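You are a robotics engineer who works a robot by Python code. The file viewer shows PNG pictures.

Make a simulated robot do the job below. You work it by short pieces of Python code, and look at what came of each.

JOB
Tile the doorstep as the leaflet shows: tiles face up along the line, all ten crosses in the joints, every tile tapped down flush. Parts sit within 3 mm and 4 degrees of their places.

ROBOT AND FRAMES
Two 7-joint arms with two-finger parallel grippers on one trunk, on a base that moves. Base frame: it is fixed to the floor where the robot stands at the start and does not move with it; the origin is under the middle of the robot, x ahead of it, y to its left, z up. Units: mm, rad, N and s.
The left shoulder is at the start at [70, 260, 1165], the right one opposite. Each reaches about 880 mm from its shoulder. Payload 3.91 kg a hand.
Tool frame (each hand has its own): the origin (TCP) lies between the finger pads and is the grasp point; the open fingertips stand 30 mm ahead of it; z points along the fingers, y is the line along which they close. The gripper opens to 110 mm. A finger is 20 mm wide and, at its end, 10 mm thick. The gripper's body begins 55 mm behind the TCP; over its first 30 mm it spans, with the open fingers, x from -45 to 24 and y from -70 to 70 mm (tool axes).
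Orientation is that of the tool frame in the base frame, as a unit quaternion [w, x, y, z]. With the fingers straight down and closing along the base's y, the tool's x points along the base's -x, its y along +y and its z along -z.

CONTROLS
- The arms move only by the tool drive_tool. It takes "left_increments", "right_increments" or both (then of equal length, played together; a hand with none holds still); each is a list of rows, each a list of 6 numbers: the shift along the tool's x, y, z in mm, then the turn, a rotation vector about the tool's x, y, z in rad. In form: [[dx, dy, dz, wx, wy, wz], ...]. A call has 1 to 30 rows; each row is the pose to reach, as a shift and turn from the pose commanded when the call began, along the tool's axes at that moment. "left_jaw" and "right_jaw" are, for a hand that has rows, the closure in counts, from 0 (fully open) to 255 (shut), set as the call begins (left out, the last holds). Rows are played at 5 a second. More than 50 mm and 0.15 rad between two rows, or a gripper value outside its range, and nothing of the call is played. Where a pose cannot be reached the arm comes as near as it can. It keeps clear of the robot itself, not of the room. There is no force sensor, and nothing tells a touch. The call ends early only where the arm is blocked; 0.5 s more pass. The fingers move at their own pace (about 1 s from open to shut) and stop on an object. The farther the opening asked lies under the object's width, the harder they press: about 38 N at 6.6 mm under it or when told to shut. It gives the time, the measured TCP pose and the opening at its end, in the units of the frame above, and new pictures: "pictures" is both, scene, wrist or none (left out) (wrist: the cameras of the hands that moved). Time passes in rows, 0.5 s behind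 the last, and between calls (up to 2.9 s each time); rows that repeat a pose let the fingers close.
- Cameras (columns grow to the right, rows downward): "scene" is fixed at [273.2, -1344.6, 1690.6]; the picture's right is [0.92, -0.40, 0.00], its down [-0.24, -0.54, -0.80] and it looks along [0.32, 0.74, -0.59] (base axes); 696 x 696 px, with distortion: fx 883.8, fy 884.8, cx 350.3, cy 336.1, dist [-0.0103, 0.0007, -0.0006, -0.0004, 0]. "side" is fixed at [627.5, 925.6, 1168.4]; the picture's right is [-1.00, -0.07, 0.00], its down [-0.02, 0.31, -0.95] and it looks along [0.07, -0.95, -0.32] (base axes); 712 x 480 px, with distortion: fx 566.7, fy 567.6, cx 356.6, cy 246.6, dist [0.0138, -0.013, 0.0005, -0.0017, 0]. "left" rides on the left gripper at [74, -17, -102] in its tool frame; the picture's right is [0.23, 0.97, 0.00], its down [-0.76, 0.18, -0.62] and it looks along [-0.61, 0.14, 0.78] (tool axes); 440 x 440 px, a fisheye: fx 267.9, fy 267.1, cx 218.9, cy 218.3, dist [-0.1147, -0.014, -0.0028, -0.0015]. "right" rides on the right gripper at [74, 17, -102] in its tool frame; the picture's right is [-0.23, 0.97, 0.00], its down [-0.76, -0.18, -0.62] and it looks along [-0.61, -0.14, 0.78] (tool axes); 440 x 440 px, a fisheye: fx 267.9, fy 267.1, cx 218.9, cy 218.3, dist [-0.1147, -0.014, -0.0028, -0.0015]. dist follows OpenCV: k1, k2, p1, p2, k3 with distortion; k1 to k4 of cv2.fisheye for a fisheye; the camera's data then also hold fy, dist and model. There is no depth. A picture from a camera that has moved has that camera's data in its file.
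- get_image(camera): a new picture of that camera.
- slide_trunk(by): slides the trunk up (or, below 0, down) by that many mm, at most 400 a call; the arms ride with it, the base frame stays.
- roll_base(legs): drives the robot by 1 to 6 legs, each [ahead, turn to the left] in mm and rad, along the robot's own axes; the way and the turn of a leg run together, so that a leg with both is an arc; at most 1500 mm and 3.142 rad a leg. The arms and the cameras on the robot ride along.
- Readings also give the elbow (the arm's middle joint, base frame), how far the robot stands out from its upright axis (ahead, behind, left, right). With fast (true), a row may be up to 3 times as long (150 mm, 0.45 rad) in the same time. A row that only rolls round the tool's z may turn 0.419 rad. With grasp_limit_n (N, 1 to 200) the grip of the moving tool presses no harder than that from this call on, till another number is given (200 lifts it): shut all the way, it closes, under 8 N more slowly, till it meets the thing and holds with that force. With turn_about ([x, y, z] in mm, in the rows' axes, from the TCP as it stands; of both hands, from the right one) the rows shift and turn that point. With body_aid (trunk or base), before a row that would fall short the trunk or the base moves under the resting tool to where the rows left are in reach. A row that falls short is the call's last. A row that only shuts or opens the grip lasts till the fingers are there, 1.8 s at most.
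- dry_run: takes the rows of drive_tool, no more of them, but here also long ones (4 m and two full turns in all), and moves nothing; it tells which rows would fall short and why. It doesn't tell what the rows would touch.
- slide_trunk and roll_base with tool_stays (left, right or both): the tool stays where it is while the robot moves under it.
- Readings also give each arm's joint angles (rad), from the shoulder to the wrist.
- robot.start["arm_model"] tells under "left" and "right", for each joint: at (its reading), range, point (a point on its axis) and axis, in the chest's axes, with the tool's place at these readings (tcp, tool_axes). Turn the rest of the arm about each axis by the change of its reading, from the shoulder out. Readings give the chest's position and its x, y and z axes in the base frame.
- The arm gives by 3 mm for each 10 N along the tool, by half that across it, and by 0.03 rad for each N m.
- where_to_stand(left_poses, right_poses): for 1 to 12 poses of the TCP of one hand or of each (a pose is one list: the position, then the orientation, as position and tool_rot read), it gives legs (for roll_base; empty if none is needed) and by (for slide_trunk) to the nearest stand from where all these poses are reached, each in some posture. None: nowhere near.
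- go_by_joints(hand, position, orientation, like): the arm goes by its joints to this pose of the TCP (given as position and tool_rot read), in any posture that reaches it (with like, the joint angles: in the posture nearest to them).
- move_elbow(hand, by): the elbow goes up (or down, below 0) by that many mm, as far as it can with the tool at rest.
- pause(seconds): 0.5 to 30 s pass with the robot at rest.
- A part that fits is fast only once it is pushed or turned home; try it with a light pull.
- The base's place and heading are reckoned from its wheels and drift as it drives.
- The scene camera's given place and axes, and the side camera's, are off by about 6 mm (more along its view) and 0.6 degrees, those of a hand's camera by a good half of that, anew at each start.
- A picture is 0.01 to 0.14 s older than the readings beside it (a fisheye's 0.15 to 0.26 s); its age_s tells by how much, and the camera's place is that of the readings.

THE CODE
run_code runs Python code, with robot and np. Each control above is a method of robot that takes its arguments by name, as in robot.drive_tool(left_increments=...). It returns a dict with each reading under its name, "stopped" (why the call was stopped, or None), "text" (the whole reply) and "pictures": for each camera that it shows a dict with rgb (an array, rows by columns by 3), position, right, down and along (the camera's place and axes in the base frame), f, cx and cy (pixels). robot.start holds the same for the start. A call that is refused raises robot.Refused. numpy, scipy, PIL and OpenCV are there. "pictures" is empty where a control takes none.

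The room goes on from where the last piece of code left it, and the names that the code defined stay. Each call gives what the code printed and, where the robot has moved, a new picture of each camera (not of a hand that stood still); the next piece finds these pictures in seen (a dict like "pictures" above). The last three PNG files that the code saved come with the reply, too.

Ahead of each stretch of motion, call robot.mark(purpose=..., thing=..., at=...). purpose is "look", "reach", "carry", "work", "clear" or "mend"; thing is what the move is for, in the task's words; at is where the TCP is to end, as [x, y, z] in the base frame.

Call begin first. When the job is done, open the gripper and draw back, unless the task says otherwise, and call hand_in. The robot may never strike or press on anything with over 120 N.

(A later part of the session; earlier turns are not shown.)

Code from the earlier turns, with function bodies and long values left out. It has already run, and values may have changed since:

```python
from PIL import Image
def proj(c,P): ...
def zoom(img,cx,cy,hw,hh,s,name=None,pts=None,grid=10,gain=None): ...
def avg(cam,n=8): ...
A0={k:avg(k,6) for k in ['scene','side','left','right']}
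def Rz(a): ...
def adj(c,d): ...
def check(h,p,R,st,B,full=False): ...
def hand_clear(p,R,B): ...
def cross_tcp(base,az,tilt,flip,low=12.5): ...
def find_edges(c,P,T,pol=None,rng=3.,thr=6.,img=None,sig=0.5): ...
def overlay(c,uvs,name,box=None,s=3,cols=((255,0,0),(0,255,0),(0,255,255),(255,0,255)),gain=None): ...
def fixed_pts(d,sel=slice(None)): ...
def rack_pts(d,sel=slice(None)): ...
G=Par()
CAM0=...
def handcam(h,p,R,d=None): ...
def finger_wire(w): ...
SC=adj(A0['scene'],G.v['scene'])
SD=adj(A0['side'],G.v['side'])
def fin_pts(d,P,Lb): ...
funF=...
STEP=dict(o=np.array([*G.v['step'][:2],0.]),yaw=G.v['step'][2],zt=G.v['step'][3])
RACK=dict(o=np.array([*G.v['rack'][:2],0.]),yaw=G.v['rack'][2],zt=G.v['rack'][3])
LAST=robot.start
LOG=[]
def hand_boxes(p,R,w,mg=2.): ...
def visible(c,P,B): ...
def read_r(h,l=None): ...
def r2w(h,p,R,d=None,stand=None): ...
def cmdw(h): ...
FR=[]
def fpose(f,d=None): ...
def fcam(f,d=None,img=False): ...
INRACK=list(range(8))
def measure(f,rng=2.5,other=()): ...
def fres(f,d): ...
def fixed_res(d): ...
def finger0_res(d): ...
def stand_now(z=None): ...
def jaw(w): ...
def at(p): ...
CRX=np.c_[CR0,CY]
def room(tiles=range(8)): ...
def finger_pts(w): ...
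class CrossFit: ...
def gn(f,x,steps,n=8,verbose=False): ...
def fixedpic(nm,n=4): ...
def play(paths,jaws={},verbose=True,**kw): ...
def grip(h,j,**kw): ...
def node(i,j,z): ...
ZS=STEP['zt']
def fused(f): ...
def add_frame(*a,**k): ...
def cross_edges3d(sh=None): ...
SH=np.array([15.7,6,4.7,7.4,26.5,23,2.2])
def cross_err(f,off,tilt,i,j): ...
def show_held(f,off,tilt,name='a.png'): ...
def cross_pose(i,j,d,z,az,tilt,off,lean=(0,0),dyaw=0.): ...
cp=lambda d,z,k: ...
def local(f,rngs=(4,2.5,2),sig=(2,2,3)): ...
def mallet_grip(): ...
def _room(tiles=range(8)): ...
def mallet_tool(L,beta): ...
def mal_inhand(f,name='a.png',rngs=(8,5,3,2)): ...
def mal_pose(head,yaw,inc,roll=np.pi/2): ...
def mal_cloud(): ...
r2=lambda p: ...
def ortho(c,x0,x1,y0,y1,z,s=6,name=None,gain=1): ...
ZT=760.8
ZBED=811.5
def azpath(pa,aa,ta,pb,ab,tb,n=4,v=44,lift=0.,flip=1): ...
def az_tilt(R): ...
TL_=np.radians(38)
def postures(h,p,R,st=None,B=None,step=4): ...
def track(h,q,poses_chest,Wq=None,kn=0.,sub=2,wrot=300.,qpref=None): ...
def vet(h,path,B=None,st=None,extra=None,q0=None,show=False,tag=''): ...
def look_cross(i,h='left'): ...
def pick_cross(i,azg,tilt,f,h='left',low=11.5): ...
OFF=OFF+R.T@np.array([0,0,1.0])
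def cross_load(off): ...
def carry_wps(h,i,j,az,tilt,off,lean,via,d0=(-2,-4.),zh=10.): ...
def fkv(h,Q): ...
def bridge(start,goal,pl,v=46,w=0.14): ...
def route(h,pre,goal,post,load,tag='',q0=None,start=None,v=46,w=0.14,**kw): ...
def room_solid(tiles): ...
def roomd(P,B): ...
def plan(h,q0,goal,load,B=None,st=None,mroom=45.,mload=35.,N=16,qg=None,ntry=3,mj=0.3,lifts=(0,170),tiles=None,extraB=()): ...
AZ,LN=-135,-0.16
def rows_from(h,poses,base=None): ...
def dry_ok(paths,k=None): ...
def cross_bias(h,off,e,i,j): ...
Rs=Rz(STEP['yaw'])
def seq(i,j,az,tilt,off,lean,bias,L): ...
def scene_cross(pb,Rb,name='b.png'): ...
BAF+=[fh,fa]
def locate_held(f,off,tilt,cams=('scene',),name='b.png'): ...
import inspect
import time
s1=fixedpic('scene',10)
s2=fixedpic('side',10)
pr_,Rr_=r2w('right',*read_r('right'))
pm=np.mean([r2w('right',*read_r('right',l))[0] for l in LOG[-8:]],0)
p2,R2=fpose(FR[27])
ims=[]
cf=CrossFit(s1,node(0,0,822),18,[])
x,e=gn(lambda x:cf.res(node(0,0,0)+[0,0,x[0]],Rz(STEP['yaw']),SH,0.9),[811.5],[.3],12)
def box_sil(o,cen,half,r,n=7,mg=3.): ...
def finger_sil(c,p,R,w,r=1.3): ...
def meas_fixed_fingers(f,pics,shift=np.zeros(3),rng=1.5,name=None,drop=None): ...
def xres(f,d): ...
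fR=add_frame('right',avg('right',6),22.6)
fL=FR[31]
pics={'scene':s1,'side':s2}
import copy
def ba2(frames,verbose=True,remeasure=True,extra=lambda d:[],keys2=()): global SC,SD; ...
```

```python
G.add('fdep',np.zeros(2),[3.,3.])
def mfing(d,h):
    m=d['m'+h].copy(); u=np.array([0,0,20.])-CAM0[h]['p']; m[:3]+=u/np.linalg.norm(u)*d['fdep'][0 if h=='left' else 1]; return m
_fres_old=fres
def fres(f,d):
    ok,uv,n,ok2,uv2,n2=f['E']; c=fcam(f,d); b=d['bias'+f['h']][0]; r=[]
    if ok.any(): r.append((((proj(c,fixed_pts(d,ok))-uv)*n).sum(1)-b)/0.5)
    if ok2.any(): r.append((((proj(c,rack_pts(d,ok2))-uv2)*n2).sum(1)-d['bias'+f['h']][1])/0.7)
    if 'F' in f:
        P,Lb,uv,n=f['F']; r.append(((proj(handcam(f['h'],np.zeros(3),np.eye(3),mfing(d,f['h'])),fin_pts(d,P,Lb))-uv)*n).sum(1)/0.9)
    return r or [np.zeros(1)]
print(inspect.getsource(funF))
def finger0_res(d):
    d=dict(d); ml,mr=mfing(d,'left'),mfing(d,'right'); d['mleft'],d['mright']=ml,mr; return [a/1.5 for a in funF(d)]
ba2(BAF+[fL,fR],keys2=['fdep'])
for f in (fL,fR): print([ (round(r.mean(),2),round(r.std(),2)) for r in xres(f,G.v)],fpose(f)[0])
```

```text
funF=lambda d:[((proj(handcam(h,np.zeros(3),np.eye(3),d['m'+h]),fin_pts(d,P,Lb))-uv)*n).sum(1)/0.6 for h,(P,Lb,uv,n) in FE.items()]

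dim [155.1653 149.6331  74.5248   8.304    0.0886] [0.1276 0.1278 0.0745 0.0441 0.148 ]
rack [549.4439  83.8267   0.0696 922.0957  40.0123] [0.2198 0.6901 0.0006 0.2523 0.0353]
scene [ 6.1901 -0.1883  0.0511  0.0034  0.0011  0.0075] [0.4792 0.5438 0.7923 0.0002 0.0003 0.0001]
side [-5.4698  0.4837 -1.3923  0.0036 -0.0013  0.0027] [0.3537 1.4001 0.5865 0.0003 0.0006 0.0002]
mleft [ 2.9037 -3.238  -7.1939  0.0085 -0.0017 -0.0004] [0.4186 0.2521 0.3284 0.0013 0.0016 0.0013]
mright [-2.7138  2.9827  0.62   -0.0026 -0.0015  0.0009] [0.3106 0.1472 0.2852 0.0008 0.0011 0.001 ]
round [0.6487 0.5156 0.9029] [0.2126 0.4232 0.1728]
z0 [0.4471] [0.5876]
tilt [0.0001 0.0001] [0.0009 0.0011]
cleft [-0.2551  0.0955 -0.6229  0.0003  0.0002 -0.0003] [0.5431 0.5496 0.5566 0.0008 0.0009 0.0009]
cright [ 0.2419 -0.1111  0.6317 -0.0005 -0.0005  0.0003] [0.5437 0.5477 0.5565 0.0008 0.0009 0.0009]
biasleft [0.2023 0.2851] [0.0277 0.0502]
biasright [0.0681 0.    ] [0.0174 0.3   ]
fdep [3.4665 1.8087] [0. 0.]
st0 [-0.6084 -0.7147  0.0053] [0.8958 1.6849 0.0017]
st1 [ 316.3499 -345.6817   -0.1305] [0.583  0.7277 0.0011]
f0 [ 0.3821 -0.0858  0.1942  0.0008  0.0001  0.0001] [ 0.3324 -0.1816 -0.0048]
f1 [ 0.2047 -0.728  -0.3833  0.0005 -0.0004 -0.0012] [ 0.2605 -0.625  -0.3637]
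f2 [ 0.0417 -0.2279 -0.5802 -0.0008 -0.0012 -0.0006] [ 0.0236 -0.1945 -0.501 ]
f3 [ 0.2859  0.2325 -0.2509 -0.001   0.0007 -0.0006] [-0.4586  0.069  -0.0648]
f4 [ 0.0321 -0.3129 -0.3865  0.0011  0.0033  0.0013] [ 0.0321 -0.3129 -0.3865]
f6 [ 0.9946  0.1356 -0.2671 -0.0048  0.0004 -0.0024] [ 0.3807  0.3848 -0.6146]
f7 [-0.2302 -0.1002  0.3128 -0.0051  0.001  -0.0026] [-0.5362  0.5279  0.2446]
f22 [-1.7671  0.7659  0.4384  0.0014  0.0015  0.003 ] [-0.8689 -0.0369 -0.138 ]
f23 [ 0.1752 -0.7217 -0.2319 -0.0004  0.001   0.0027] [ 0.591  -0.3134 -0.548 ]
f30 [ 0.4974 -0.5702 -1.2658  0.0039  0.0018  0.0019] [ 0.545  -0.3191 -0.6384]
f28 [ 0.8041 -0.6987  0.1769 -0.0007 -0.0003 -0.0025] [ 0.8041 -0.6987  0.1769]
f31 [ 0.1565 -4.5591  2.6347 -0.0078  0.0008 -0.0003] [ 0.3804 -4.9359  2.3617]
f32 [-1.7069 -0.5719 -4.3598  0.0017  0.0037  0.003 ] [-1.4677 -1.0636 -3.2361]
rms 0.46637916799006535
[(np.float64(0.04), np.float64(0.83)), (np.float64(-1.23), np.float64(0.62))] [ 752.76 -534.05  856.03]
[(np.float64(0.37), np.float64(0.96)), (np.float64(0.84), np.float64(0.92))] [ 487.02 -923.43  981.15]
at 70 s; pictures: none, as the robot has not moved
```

```python
BAF=BAF+[fL,fR]
print(G.v['step'],STEP,ZS,ZBED,ZT,RACK)
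p29,R29=fpose(FR[29]); print(p29,'off from pick',R29.T@([*CRX[0,:2],ZT]-p29),CRX[0])
OFF2=locate_held(fL,OFF,TL_,cams=('scene',)); print(OFF2); e,yaw=cross_err(fL,OFF2,TL_,0,1)
OFF3=locate_held(fL,OFF,TL_,cams=('scene','side'),name='c.png'); print(OFF3); e,yaw=cross_err(fL,OFF3,TL_,0,1)
show_held(fL,OFF2,TL_)
```

```text
[ 758.87 -703.73    0.07  820.55] {'o': array([ 758.87, -703.73,    0.  ]), 'yaw': np.float64(0.06791597631873081), 'zt': np.float64(820.5453610361313)} 820.5453610361313 811.5 760.8 {'o': array([549.19,  83.63,   0.  ]), 'yaw': np.float64(0.06950183764364352), 'zt': np.float64(922.5656698206346)}
[961.41 371.89 800.1 ] off from pick [-15.64  -0.94  37.7 ] [965.32 382.21   0.34]
shift in step axes [-0.17 -0.23  0.98] rms 5.7
[-14.39  -0.15  38.65]
cross at [ -3.35  -0.73 818.74] yaw -0.13 deg lean [0.08 9.46]
shift in step axes [-0.19 -0.21  0.89] rms 5.0
[-14.45  -0.12  38.71]
cross at [ -3.37  -0.71 818.65] yaw -0.13 deg lean [0.08 9.46]
at 70 s; pictures: b.png, c.png, a.png
```

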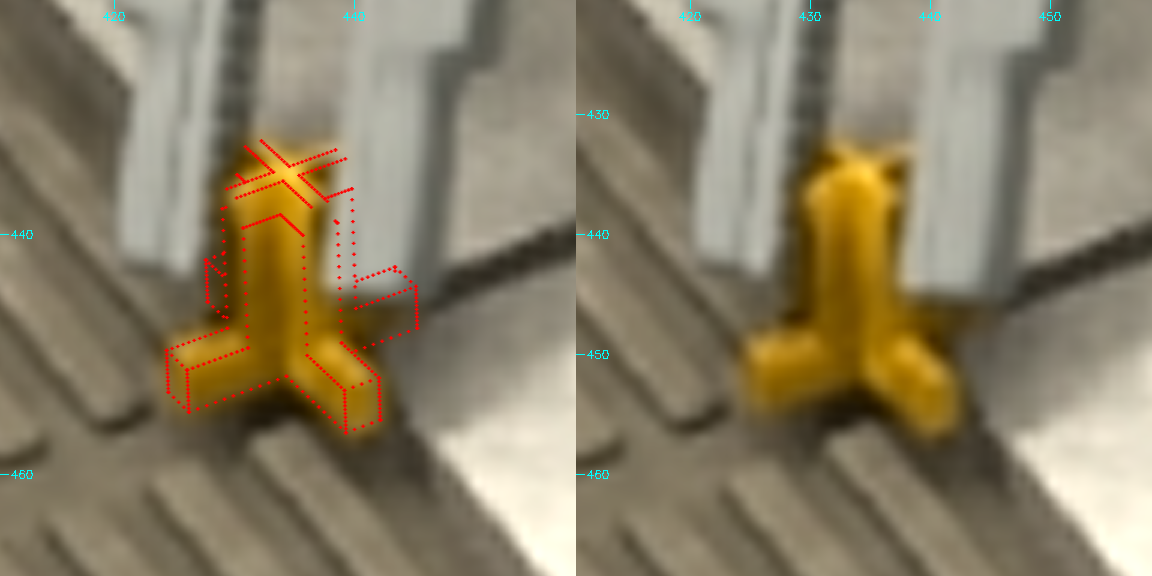

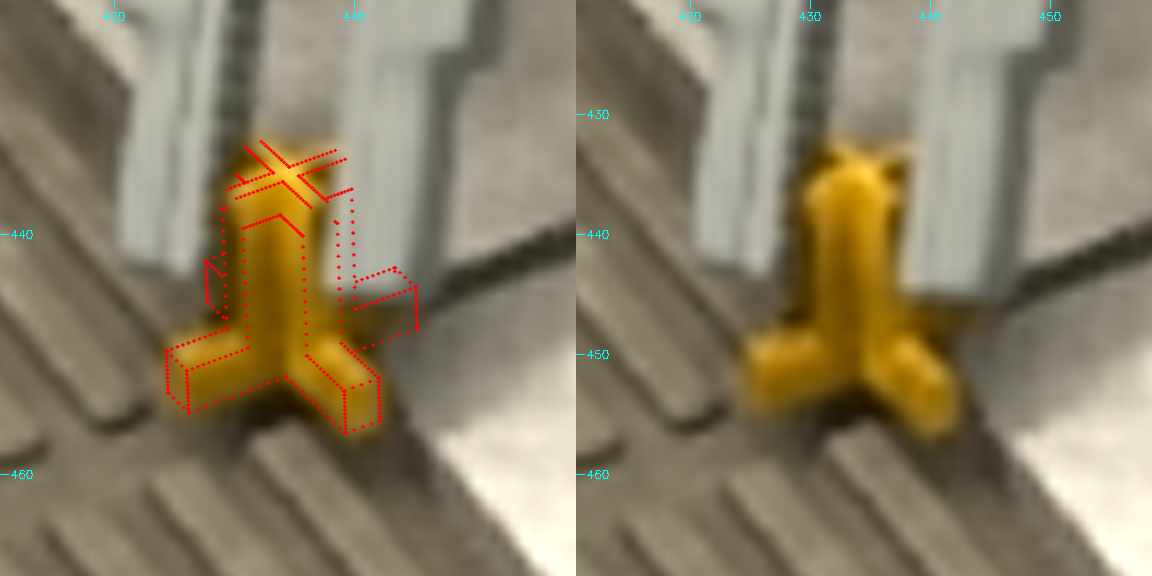

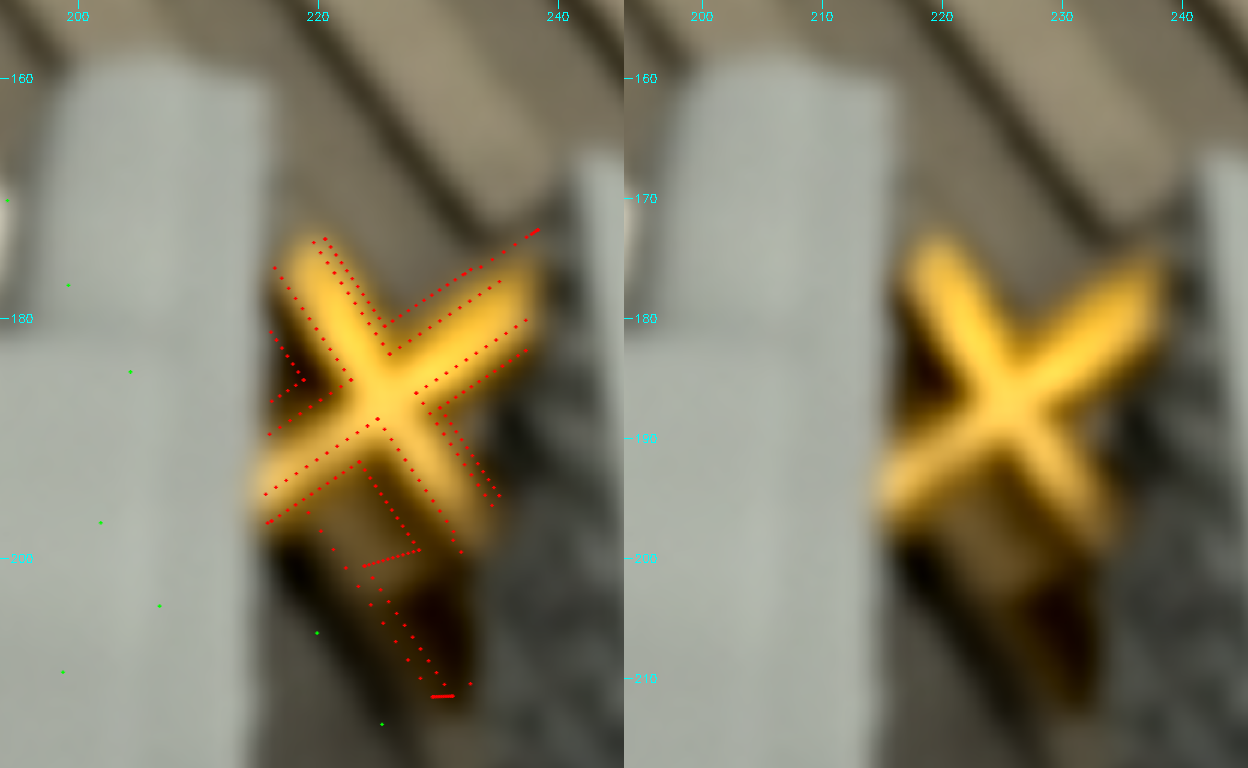

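```python
RACK.update(o=np.array([*G.v['rack'][:2],0.]),yaw=G.v['rack'][2],zt=G.v['rack'][3])
OFF=OFF3.copy(); ZBED=812.2
f30=FR[30]; p,R=fpose(f30); pc,Rc=r2w('left',*f30['cmd']); bias=((p+R@OFF)-(pc+Rc@OFF))@Rs; print('bias',bias)
pc,Rc=cmdw('left'); print('desired now',(pc+Rc@OFF-node(0,1,0))@Rs+bias)
path=seq(0,1,AZ,TL_,OFF,(LN,0),bias,[(-0.3,3.0,816.0,.85),(1.0,2.2,815.2,.6),(1.6,1.4,813.8,.35),(1.8,0.7,812,.12),(1.8,0.3,810.3,0),(1.8,0.3,810,0)])
robot.mark(purpose='carry',thing='cross',at=at(path[-1][0]))
r=play({'left':path})
f=add_frame('left',avg('left',4),14.3); local(f); o2=locate_held(f,OFF,TL_); e,yaw=cross_err(f,o2,TL_,0,1); e,yaw=cross_err(f,OFF,TL_,0,1); show_held(f,o2,TL_)
```

```text
bias [ 0.43 -0.47 -1.31]
desired now [ -2.73   3.67 814.57]
left t 71.1 err [-1.8  -1.18  0.12] mrad [-5.41  4.62  0.22] w 13.3 q [1.522, -0.052, -1.915, 1.323, -0.7, 0.48, -2.197] chest z 1171.6
local [-1.66 -1.08  2.39] [-7.95  7.57 -5.45] sd [0.16 0.33 0.44] rms 0.50 n 104
shift in step axes [-0.17 -0.09 -1.15] rms 5.1
cross at [ -0.89  -0.53 812.69] yaw -0.31 deg lean [0.46 0.42]
cross at [ -0.72  -0.44 813.84] yaw -0.31 deg lean [0.46 0.42]
at 71 s; pictures: scene, left, side, b.png, a.png
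```

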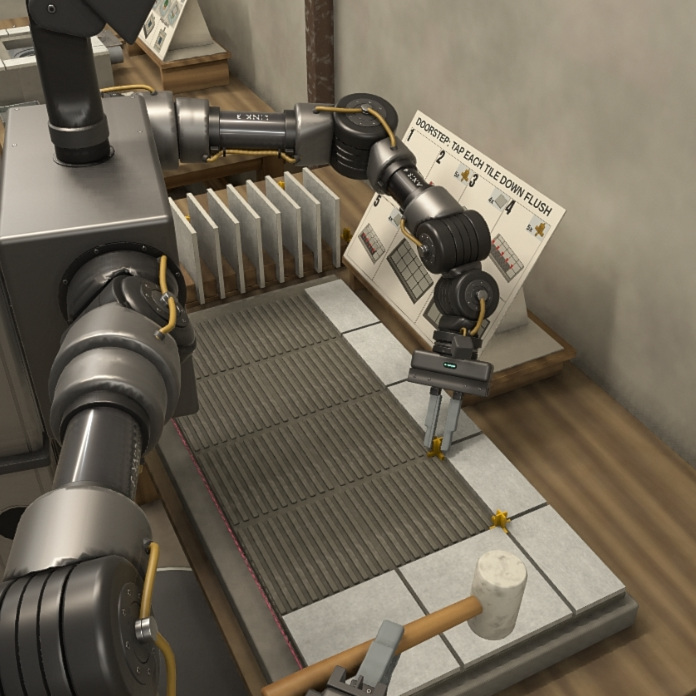

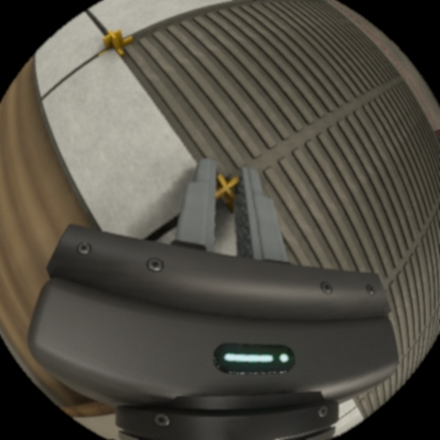

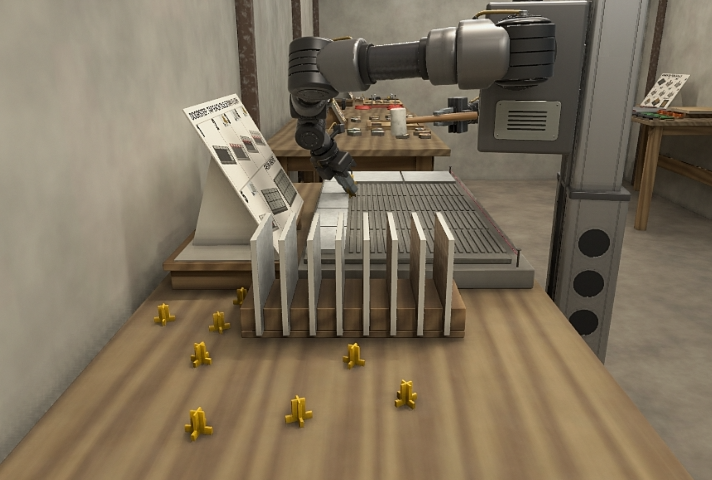

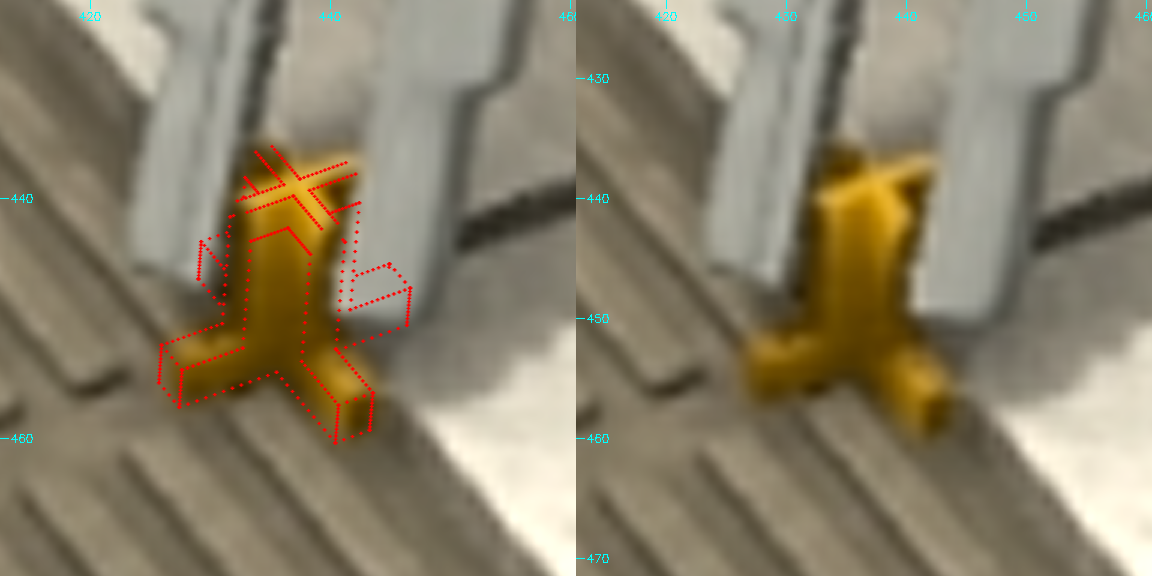

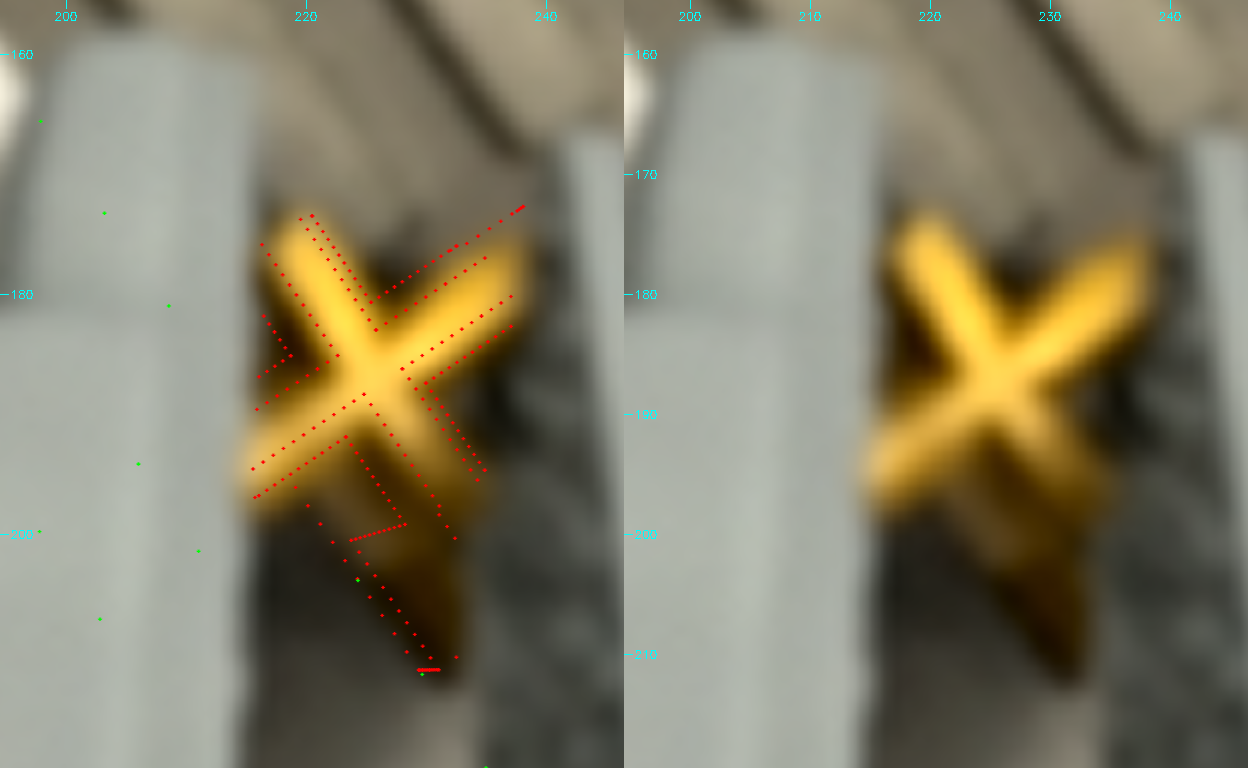

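```python
st=stand_now(); print(st); B=room(INRACK)
def opts(i,node_ij,tilts=(15,22,28,33,38),h='left',st=None,B=None,azs=(-135,-45,45,135)):
    st=st or stand_now(); B=B or room(INRACK)
    for t in tilts:
        a=[];b=[]
        for k in range(4):
            az=CRX[i,2]+np.pi/4+k*np.pi/2; p,R=cross_tcp([*CRX[i,:2],ZT],az,np.radians(t),1,11.5); hc=hand_clear(p,R,B)
            s=min(check(h,p,R,st,B),check(h,p+[0,0,40],R,st,B))
            if s>0 and hc>3: a.append((round((np.degrees(az)+180)%360-180),round(float(s),2),round(float(hc))))
        for az in azs:
            p,R=cross_tcp(node(*node_ij,ZBED),STEP['yaw']+np.radians(az),np.radians(t),1,11.5); hc=hand_clear(p,R,B); s=min(check(h,p,R,st,B),check(h,p+[0,0,40],R,st,B))
            if s>0 and hc>3: b.append((az,round(float(s),2),round(float(hc))))
        print(i,node_ij,'tilt',t,'pick',a,'place',b)
opts(1,(0,2)); opts(7,(0,3)); opts(2,(0,4))
```

```text
(np.float64(316.34990642069494), np.float64(-345.6816995526097), np.float64(-0.1305463354832267), np.float64(1172.0470942840436))
1 (0, 2) tilt 15 pick [(38, 0.43, 86), (128, 0.15, 86), (-52, 0.01, 86)] place [(-135, 0.53, 76), (-45, 0.41, 77), (45, 0.15, 77), (135, 0.25, 76)]
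1 (0, 2) tilt 22 pick [(38, 0.52, 78), (128, 0.15, 78)] place [(-135, 0.59, 68), (-45, 0.33, 70), (45, 0.07, 70), (135, 0.18, 68)]
1 (0, 2) tilt 28 pick [(38, 0.6, 71), (128, 0.14, 71)] place [(-135, 0.48, 62), (-45, 0.26, 63), (135, 0.11, 62)]
1 (0, 2) tilt 33 pick [(38, 0.69, 65), (128, 0.12, 65)] place [(-135, 0.38, 56), (-45, 0.21, 56), (135, 0.02, 56)]
1 (0, 2) tilt 38 pick [(38, 0.61, 58), (128, 0.1, 58)] place [(-135, 0.29, 49), (-45, 0.18, 49)]
7 (0, 3) tilt 15 pick [(61, 0.15, 19), (-119, 0.05, 16), (-29, 0.52, 8)] place [(-135, 0.32, 76), (-45, 0.07, 77), (45, 0.21, 77), (135, 0.29, 76)]
7 (0, 3) tilt 22 pick [(61, 0.03, 29), (-29, 0.41, 24)] place [(-135, 0.37, 69), (-45, 0.01, 70), (45, 0.21, 70), (135, 0.34, 69)]
7 (0, 3) tilt 28 pick [(-29, 0.28, 38)] place [(-135, 0.41, 63), (45, 0.21, 63), (135, 0.3, 63)]
7 (0, 3) tilt 33 pick [(-29, 0.18, 51)] place [(-135, 0.38, 56), (45, 0.13, 56), (135, 0.28, 56)]
7 (0, 3) tilt 38 pick [(-29, 0.07, 53)] place [(-135, 0.29, 49), (45, 0.07, 49), (135, 0.23, 49)]
2 (0, 4) tilt 15 pick [(68, 0.63, 86), (158, 0.42, 86), (-112, 0.18, 86), (-22, 0.73, 86)] place [(-135, 0.24, 32), (135, 0.25, 62)]
2 (0, 4) tilt 22 pick [(68, 0.55, 78), (158, 0.38, 78), (-22, 0.73, 78)] place [(-135, 0.32, 22), (135, 0.23, 69)]
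2 (0, 4) tilt 28 pick [(68, 0.42, 71), (158, 0.36, 71), (-22, 0.72, 71)] place [(-135, 0.28, 14), (135, 0.23, 63)]
2 (0, 4) tilt 33 pick [(68, 0.31, 65), (158, 0.34, 65), (-22, 0.7, 65)] place [(-135, 0.23, 13), (135, 0.2, 56)]
2 (0, 4) tilt 38 pick [(68, 0.2, 58), (158, 0.32, 58), (-22, 0.68, 58)] place [(-135, 0.21, 13), (135, 0.15, 49)]
at 71 s; pictures: none, as the robot has not moved
```

```python
def reach_cross(i,azg,tilt,pre,q0=None,start=None,tag='',**kw):
    pg,Rg=cross_tcp([*CRX[i,:2],ZT],azg,tilt,1,11.5)
    return route('left',pre,(pg+[0,0,62],Rg),[(pg+[0,0,32],Rg,22)],finger_pts(42),tag=tag,q0=q0,start=start,**kw)+(pg,Rg)
def carry_cross(i,j,az,tilt,off,lean,start=None,q0=None,d0=(-1.5,-3.5),tag='',**kw):
    p0,R0=start or cmdw('left'); ph,Rh=cross_pose(i,j,d0,ZS+9,az,tilt,off,lean)
    return route('left',[(p0+[0,0,18],R0,18),(p0+[0,0,42],R0,35)],(ph+[0,0,40],Rh),[(ph,Rh,18)],cross_load(off),tag=tag,q0=q0,start=(p0,R0),**kw)
def nom_off(tilt):
    p,R=cross_tcp([0,0,0],0,tilt,1,11.5); return R.T@-p
def azof(i,near): 
    a=CRX[i,2]+np.pi/4; return a+np.round((np.radians(near)-a)/(np.pi/2))*np.pi/2
p0,R0=cmdw('left'); pre=[(p0+[0,0,22],R0,20),(p0+[0,0,45],R0,35)]
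t0=time.time(); RES={}
for t in (24,28):
    tl=np.radians(t); path,Q,pg,Rg=reach_cross(1,azof(1,38),tl,pre,tag='t%d reach '%t); RES[t]=(path,Q)
    qg=track('left',Q[-1],[((pg-[st[0],st[1],st[3]])@Rz(st[2]),Rz(st[2]).T@Rg)])[0][-1]
    for az in(-135,-45): carry_cross(0,2,az,tl,nom_off(tl),(LN,0),start=(pg,Rg),q0=qg,tag='   az %d '%az)
print(time.time()-t0)
```

```text
t24 reach cost 0.71 left 29 rows: joint margin 0.35@0, chest 67@0, arm-room 47@8, hand-room 32@14, load-room 5@0, miss 0.0 mm 0.000 rad end q [ 1.49  1.46 -1.87  1.2  -0.86 -0.1  -1.01] max dq 0.12
   az -135 cost 0.47 left 30 rows: joint margin 0.24@16, chest 111@29, arm-room 78@20, hand-room 37@6, load-room -2@0, miss 0.0 mm 0.000 rad end q [ 1.51  0.38 -1.75  1.9  -0.91  0.12 -2.23] max dq 0.09
   az -45 cost 0.59 left 25 rows: joint margin 0.18@14, chest 94@22, arm-room 114@24, hand-room 37@6, load-room -2@0, miss 0.0 mm 0.000 rad end q [ 1.5   0.21 -1.76  2.25 -1.24 -0.69 -0.2 ] max dq 0.13
t28 reach cost 0.67 left 31 rows: joint margin 0.35@0, chest 67@0, arm-room 45@7, hand-room 32@9, load-room 5@0, miss 0.0 mm 0.000 rad end q [ 1.56  1.5  -1.97  1.28 -0.77 -0.17 -0.98] max dq 0.12
   az -135 cost 0.50 left 29 rows: joint margin 0.16@13, chest 114@28, arm-room 75@28, hand-room 36@6, load-room -3@0, miss 0.0 mm 0.000 rad end q [ 1.51  0.4  -1.78  1.88 -0.84  0.18 -2.27] max dq 0.09
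   az -45 cost 0.63 left 26 rows: joint margin 0.07@13, chest 93@23, arm-room 112@25, hand-room 40@6, load-room -3@0, miss 0.0 mm 0.000 rad end q [ 1.5   0.21 -1.79  2.28 -1.22 -0.79 -0.18] max dq 0.11
10.481645345687866
at 71 s; pictures: none, as the robot has not moved
```

```python
TL_=np.radians(24); path,Q=RES[24]; dry_ok({'left':path})
robot.mark(purpose='clear',thing='cross',at=at(cmdw('left')[0]+[0,0,45]))
grip('left',jaw(42))
robot.mark(purpose='reach',thing='cross',at=at(path[-1][0]))
r=play({'left':path})
f=look_cross(1)
def standing(i,j,name='b.png',x0=(0,0,0)):
    s=fixedpic('scene',3); cf=CrossFit(s,node(i,j,822),18,[])
    x,e=gn(lambda x:cf.res(node(i,j,ZBED)+Rs@[x[0],x[1],0],Rz(STEP['yaw']+x[2]),SH,0.9),x0,[.2,.2,.02],12); print('cross at node',(i,j),x[:2],'yaw %.1f rms %.1f'%(np.degrees(x[2]),e))
    if name: scene_cross(node(i,j,ZBED)+Rs@[x[0],x[1],0],Rz(STEP['yaw']+x[2]),name)
    return x
standing(0,1)
```

```text
dry: every row is in reach
left t 71.9 err [ 0.19  0.41 -0.58] mrad [ 1.8   6.14 -4.39] w 41.1 q [1.527, -0.058, -1.92, 1.312, -0.707, 0.489, -2.199] chest z 1171.6
left t 78.2 err [-0.39 -0.59 -0.97] mrad [3.23 3.61 0.35] w 41.4 q [1.482, 1.459, -1.857, 1.203, -0.866, -0.105, -1.009] chest z 1171.1
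cross 1 [844.72 392.95] -5.161013768116465 moved [1.72 1.95] rms 2.6
cross at node (0, 1) [-0.3  -0.06] yaw 2.4 rms 7.1
at 78 s; pictures: scene, left, side, a.png, b.png
```

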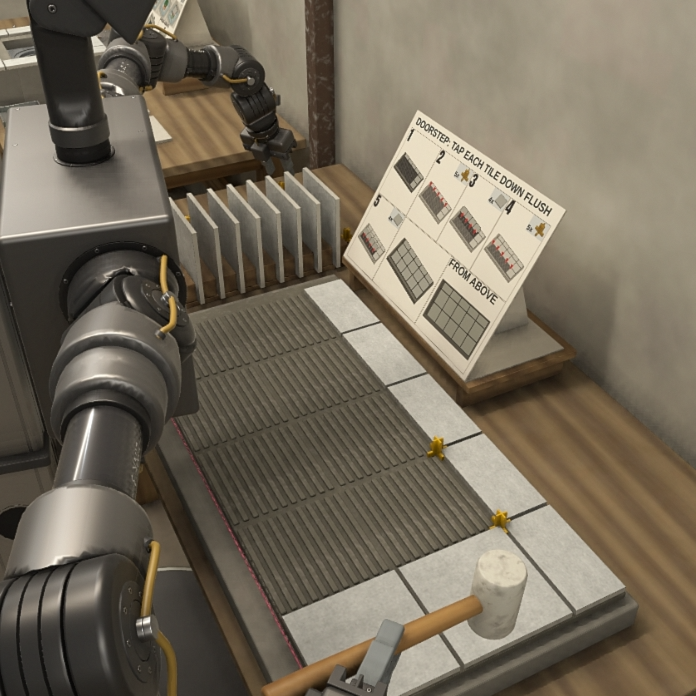

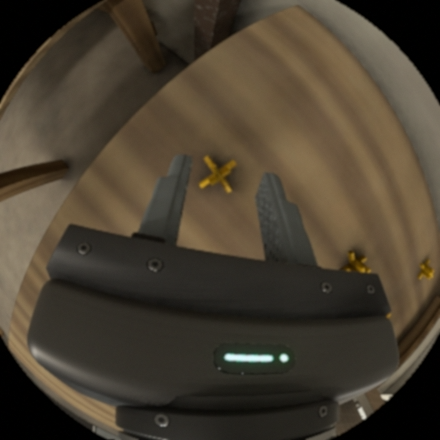

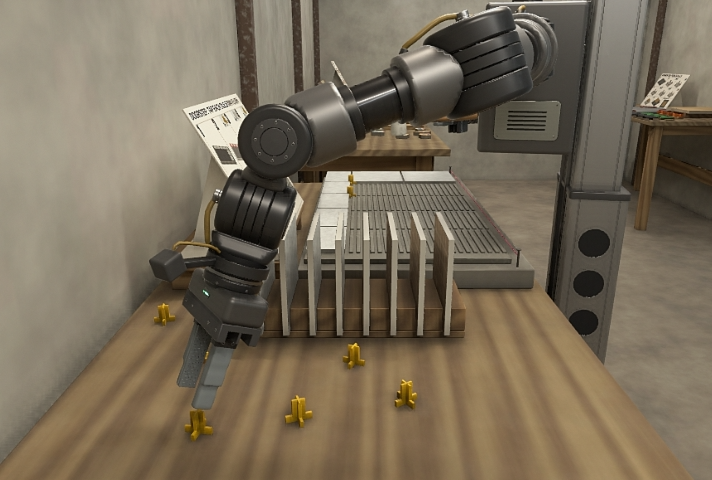

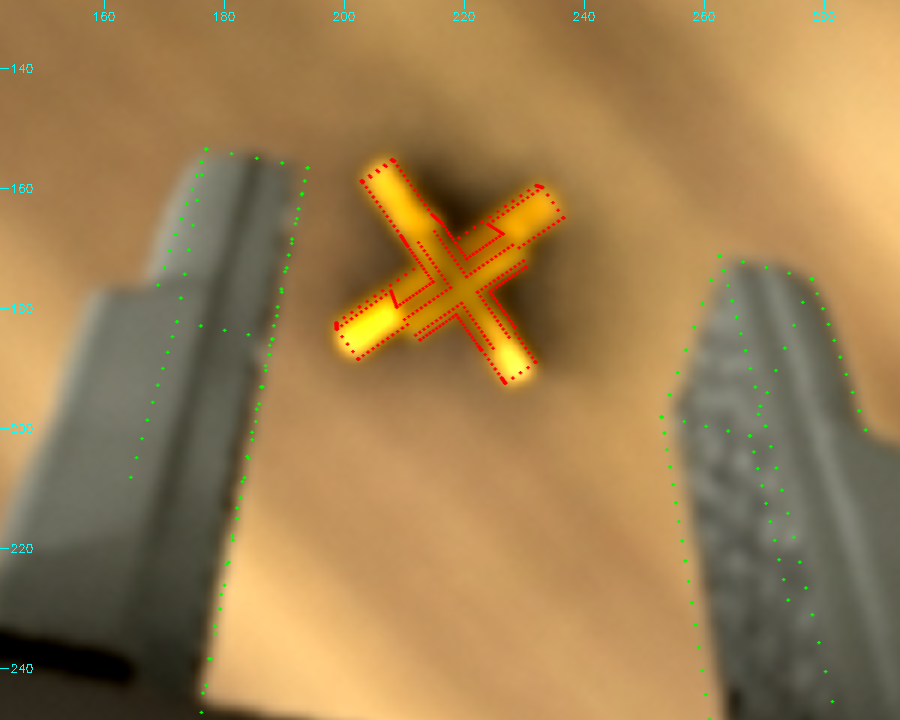

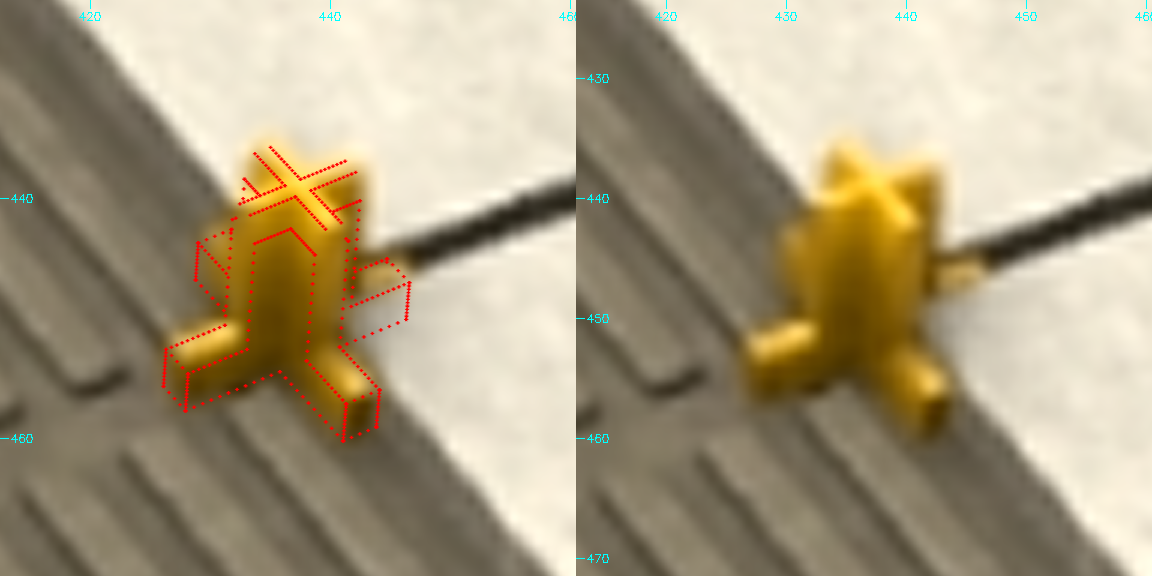

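```python
f,OFF=pick_cross(1,azof(1,38),TL_,f)
w=LAST['left_grip_width']; assert 11.5<w<15.5
path,Q=carry_cross(0,2,AZ,TL_,OFF,(LN,0)); dry_ok({'left':path})
robot.mark(purpose='carry',thing='cross',at=at(path[-1][0]))
r=play({'left':path})
def hover_look(i,j):
    global OFF,bias,f
    f=add_frame('left',avg('left',6),LAST['left_grip_width']+1); local(f); cross_err(f,OFF,TL_,i,j); o2=locate_held(f,OFF,TL_); OFF=o2; e,yaw=cross_err(f,OFF,TL_,i,j); bias=cross_bias('left',OFF,e,i,j); print('bias',bias); show_held(f,OFF,TL_); return e,yaw
e,yaw=hover_look(0,2)
```

```text
left 5 rows: joint margin 0.61@0, chest 193@4, arm-room 123@4, hand-room 76@4, load-room 11@4, miss 0.0 mm 0.000 rad end q [ 1.4   1.41 -1.89  1.15 -0.76 -0.07 -0.95] max dq 0.03
left t 81.3 err [-1.24 -1.65  0.73] mrad [ 1.09  0.21 -4.11] w 13.4 q [1.389, 1.415, -1.88, 1.154, -0.766, -0.079, -0.951] chest z 1171.1
off [-10.24  -0.45  43.18]
cost 0.49 left 29 rows: joint margin 0.27@15, chest 111@28, arm-room 86@28, hand-room 36@20, load-room -3@0, miss 0.0 mm 0.000 rad end q [ 1.5   0.38 -1.72  1.9  -0.93  0.12 -2.24] max dq 0.10
dry: every row is in reach
left t 87.6 err [ 0.11 -1.89 -0.97] mrad [-0.25 -1.42  0.81] w 13.4 q [1.513, 0.374, -1.758, 1.897, -0.901, 0.12, -2.234] chest z 1174.0
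local [ 0.01 -2.35 -1.65] [ 0.7  -1.12 -0.35] sd [0.19 0.37 0.5 ] rms 0.31 n 85
cross at [ -1.61  -5.82 827.89] yaw -0.03 deg lean [-0.06  9.09]
shift in step axes [0.26 0.34 0.13] rms 6.0
cross at [ -1.35  -5.48 828.01] yaw -0.03 deg lean [-0.06  9.09]
bias [-0.11 -2.32 -1.66]
at 88 s; pictures: scene, left, side, b.png, a.png
```

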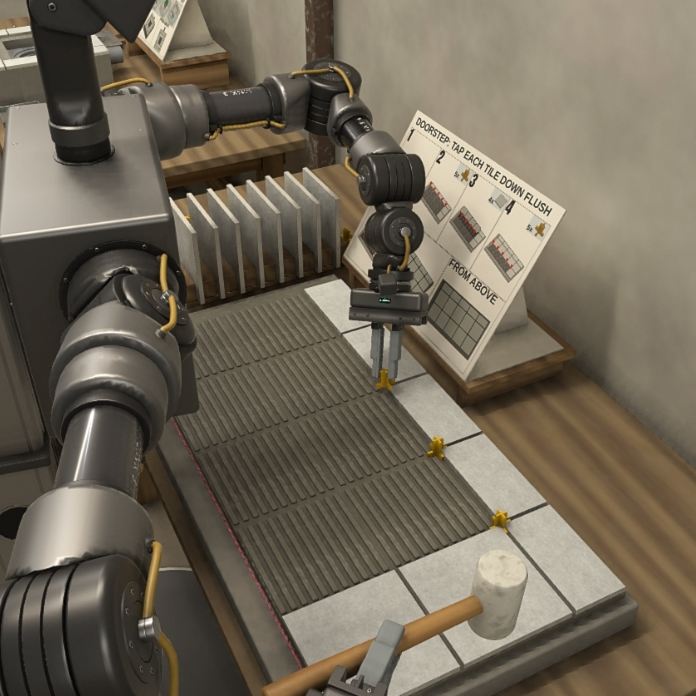

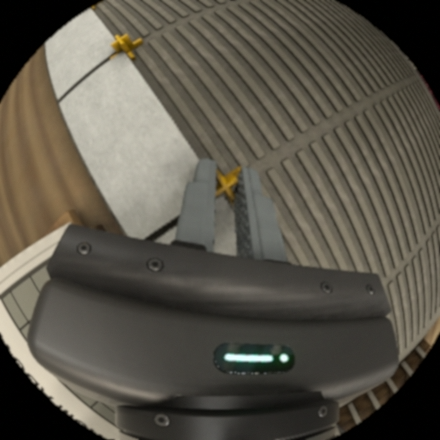

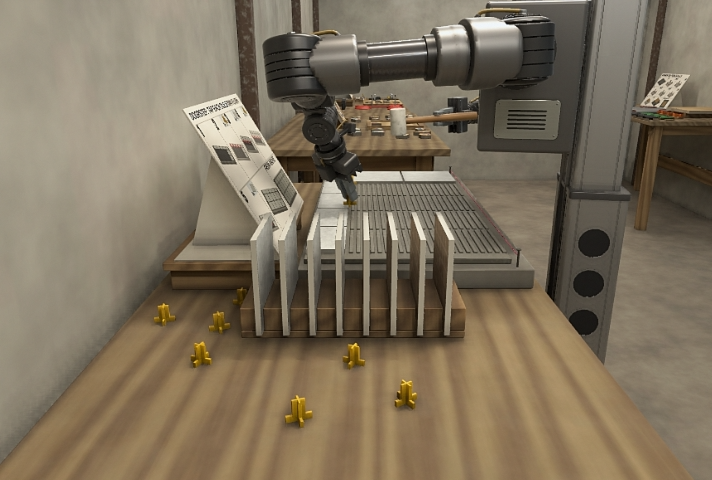

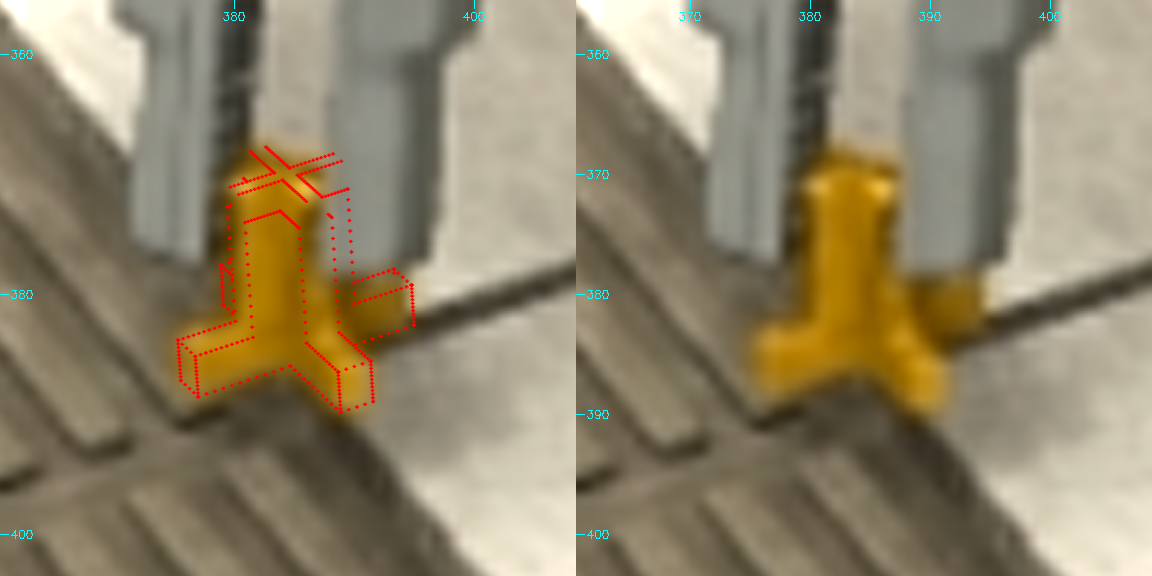

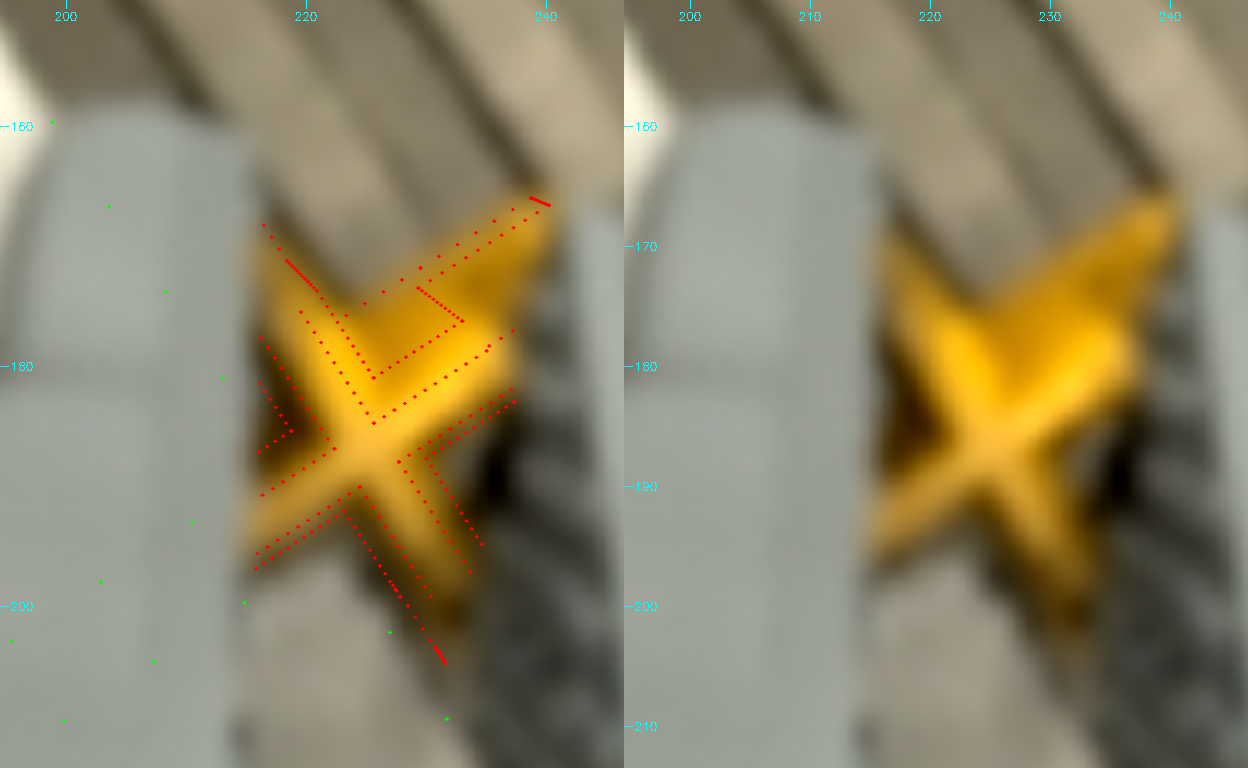

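```python
def sweep(i,j,L=((-1.4,-3.5,823,1),(-1.4,-2.2,819.8,1),(-1.4,-0.3,818.6,1),(-1.4,1.5,817.8,1),(-1.2,3.0,817,1)),lean=None):
    global f
    path=seq(i,j,AZ,TL_,OFF,(LN,0) if lean is None else lean,bias,L); robot.mark(purpose='carry',thing='cross',at=at(path[-1][0])); r=play({'left':path})
    f=add_frame('left',avg('left',4),LAST['left_grip_width']+1); local(f); cross_err(f,OFF,TL_,i,j); o2=locate_held(f,OFF,TL_); return cross_err(f,o2,TL_,i,j)
e,yaw=sweep(0,2)
```

```text
left t 88.9 err [ 0.1  -4.92 -0.25] mrad [-12.99   2.41  -1.8 ] w 13.4 q [1.491, 0.394, -1.766, 1.901, -0.883, 0.108, -2.267] chest z 1173.4
local [-0.55 -4.    0.45] [-10.53   0.54  -1.56] sd [0.16 0.39 0.48] rms 0.32 n 84
cross at [ -1.99   0.94 819.25] yaw -0.08 deg lean [0.09 9.72]
shift in step axes [ 0.1  -0.06 -1.01] rms 6.0
cross at [ -1.88   0.88 818.24] yaw -0.08 deg lean [0.09 9.72]
at 89 s; pictures: scene, left, side, b.png
```

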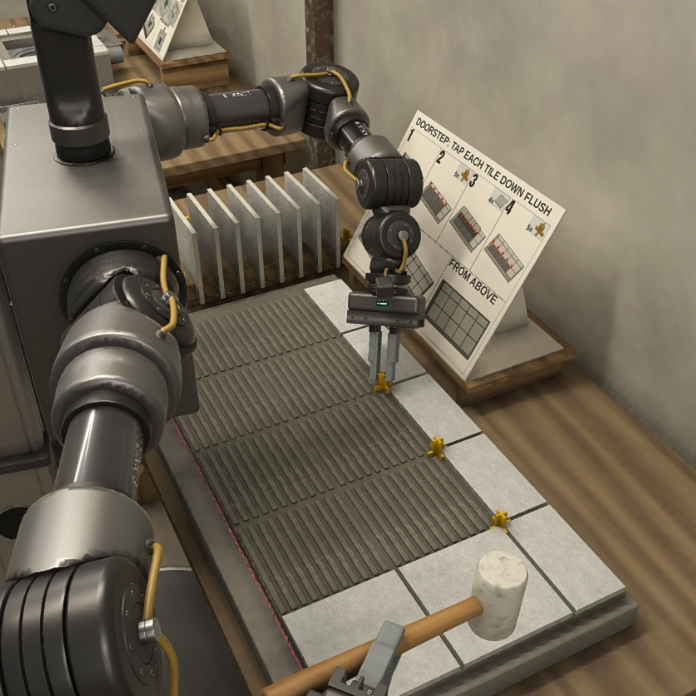

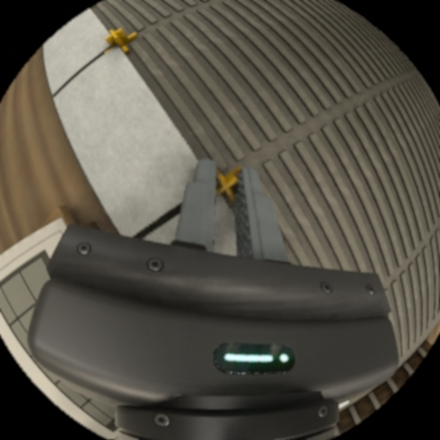

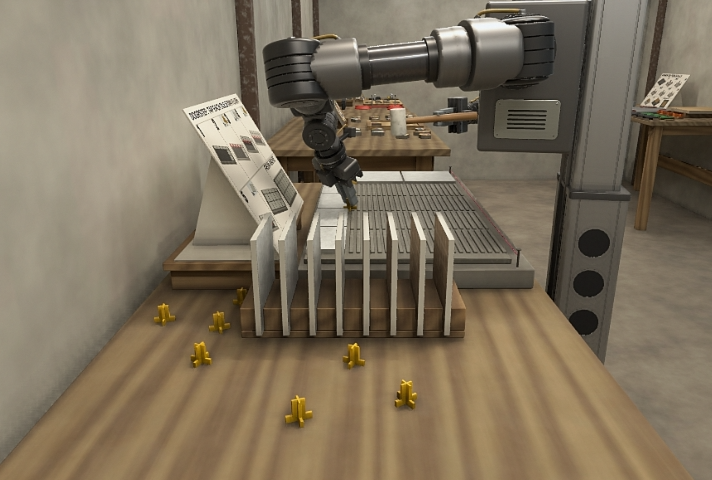

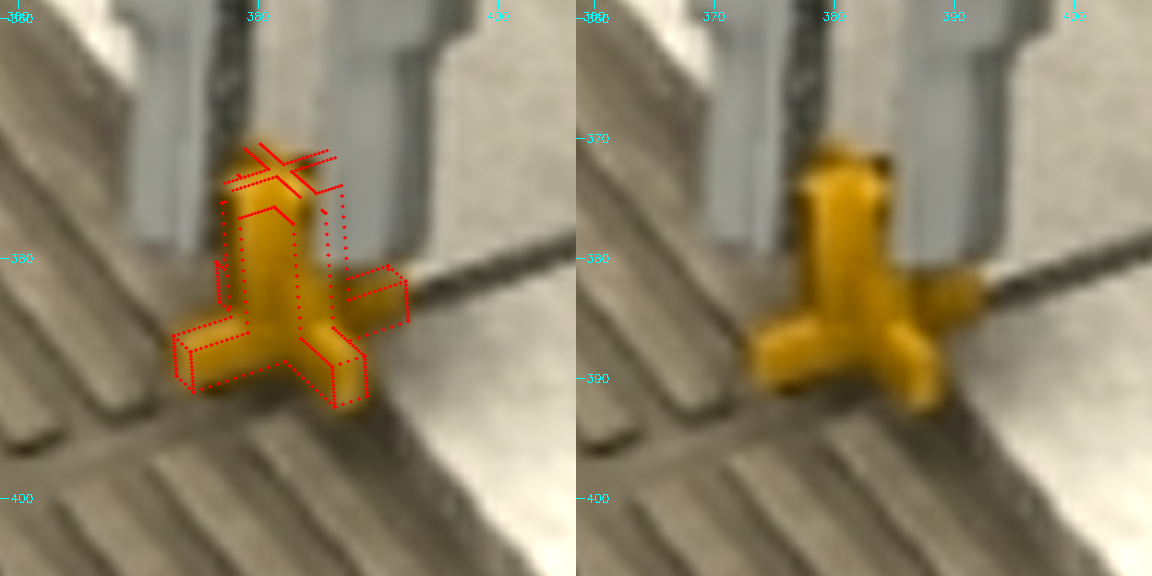

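```python
SEAT=((-0.3,2.3,816,.8),(0.8,1.7,814.8,.55),(1.4,1.1,813.4,.3),(1.6,0.6,811.8,.1),(1.6,0.3,810.3,0))
e,yaw=sweep(0,2,SEAT)
```

```text
left t 90.4 err [-1.05 -1.47 -0.79] mrad [-4.48 -1.27  2.09] w 13.4 q [1.539, 0.272, -1.799, 1.813, -1.0, 0.159, -2.18] chest z 1174.3
local [-1.19 -1.68 -0.1 ] [-5.22 -1.27  3.21] sd [0.17 0.37 0.45] rms 0.35 n 66
cross at [  0.46   0.77 811.89] yaw 0.18 deg lean [-0.05  0.3 ]
shift in step axes [ 0.05  0.09 -0.88] rms 5.7
cross at [  0.52   0.86 811.  ] yaw 0.18 deg lean [-0.05  0.3 ]
at 90 s; pictures: scene, left, side, b.png
```

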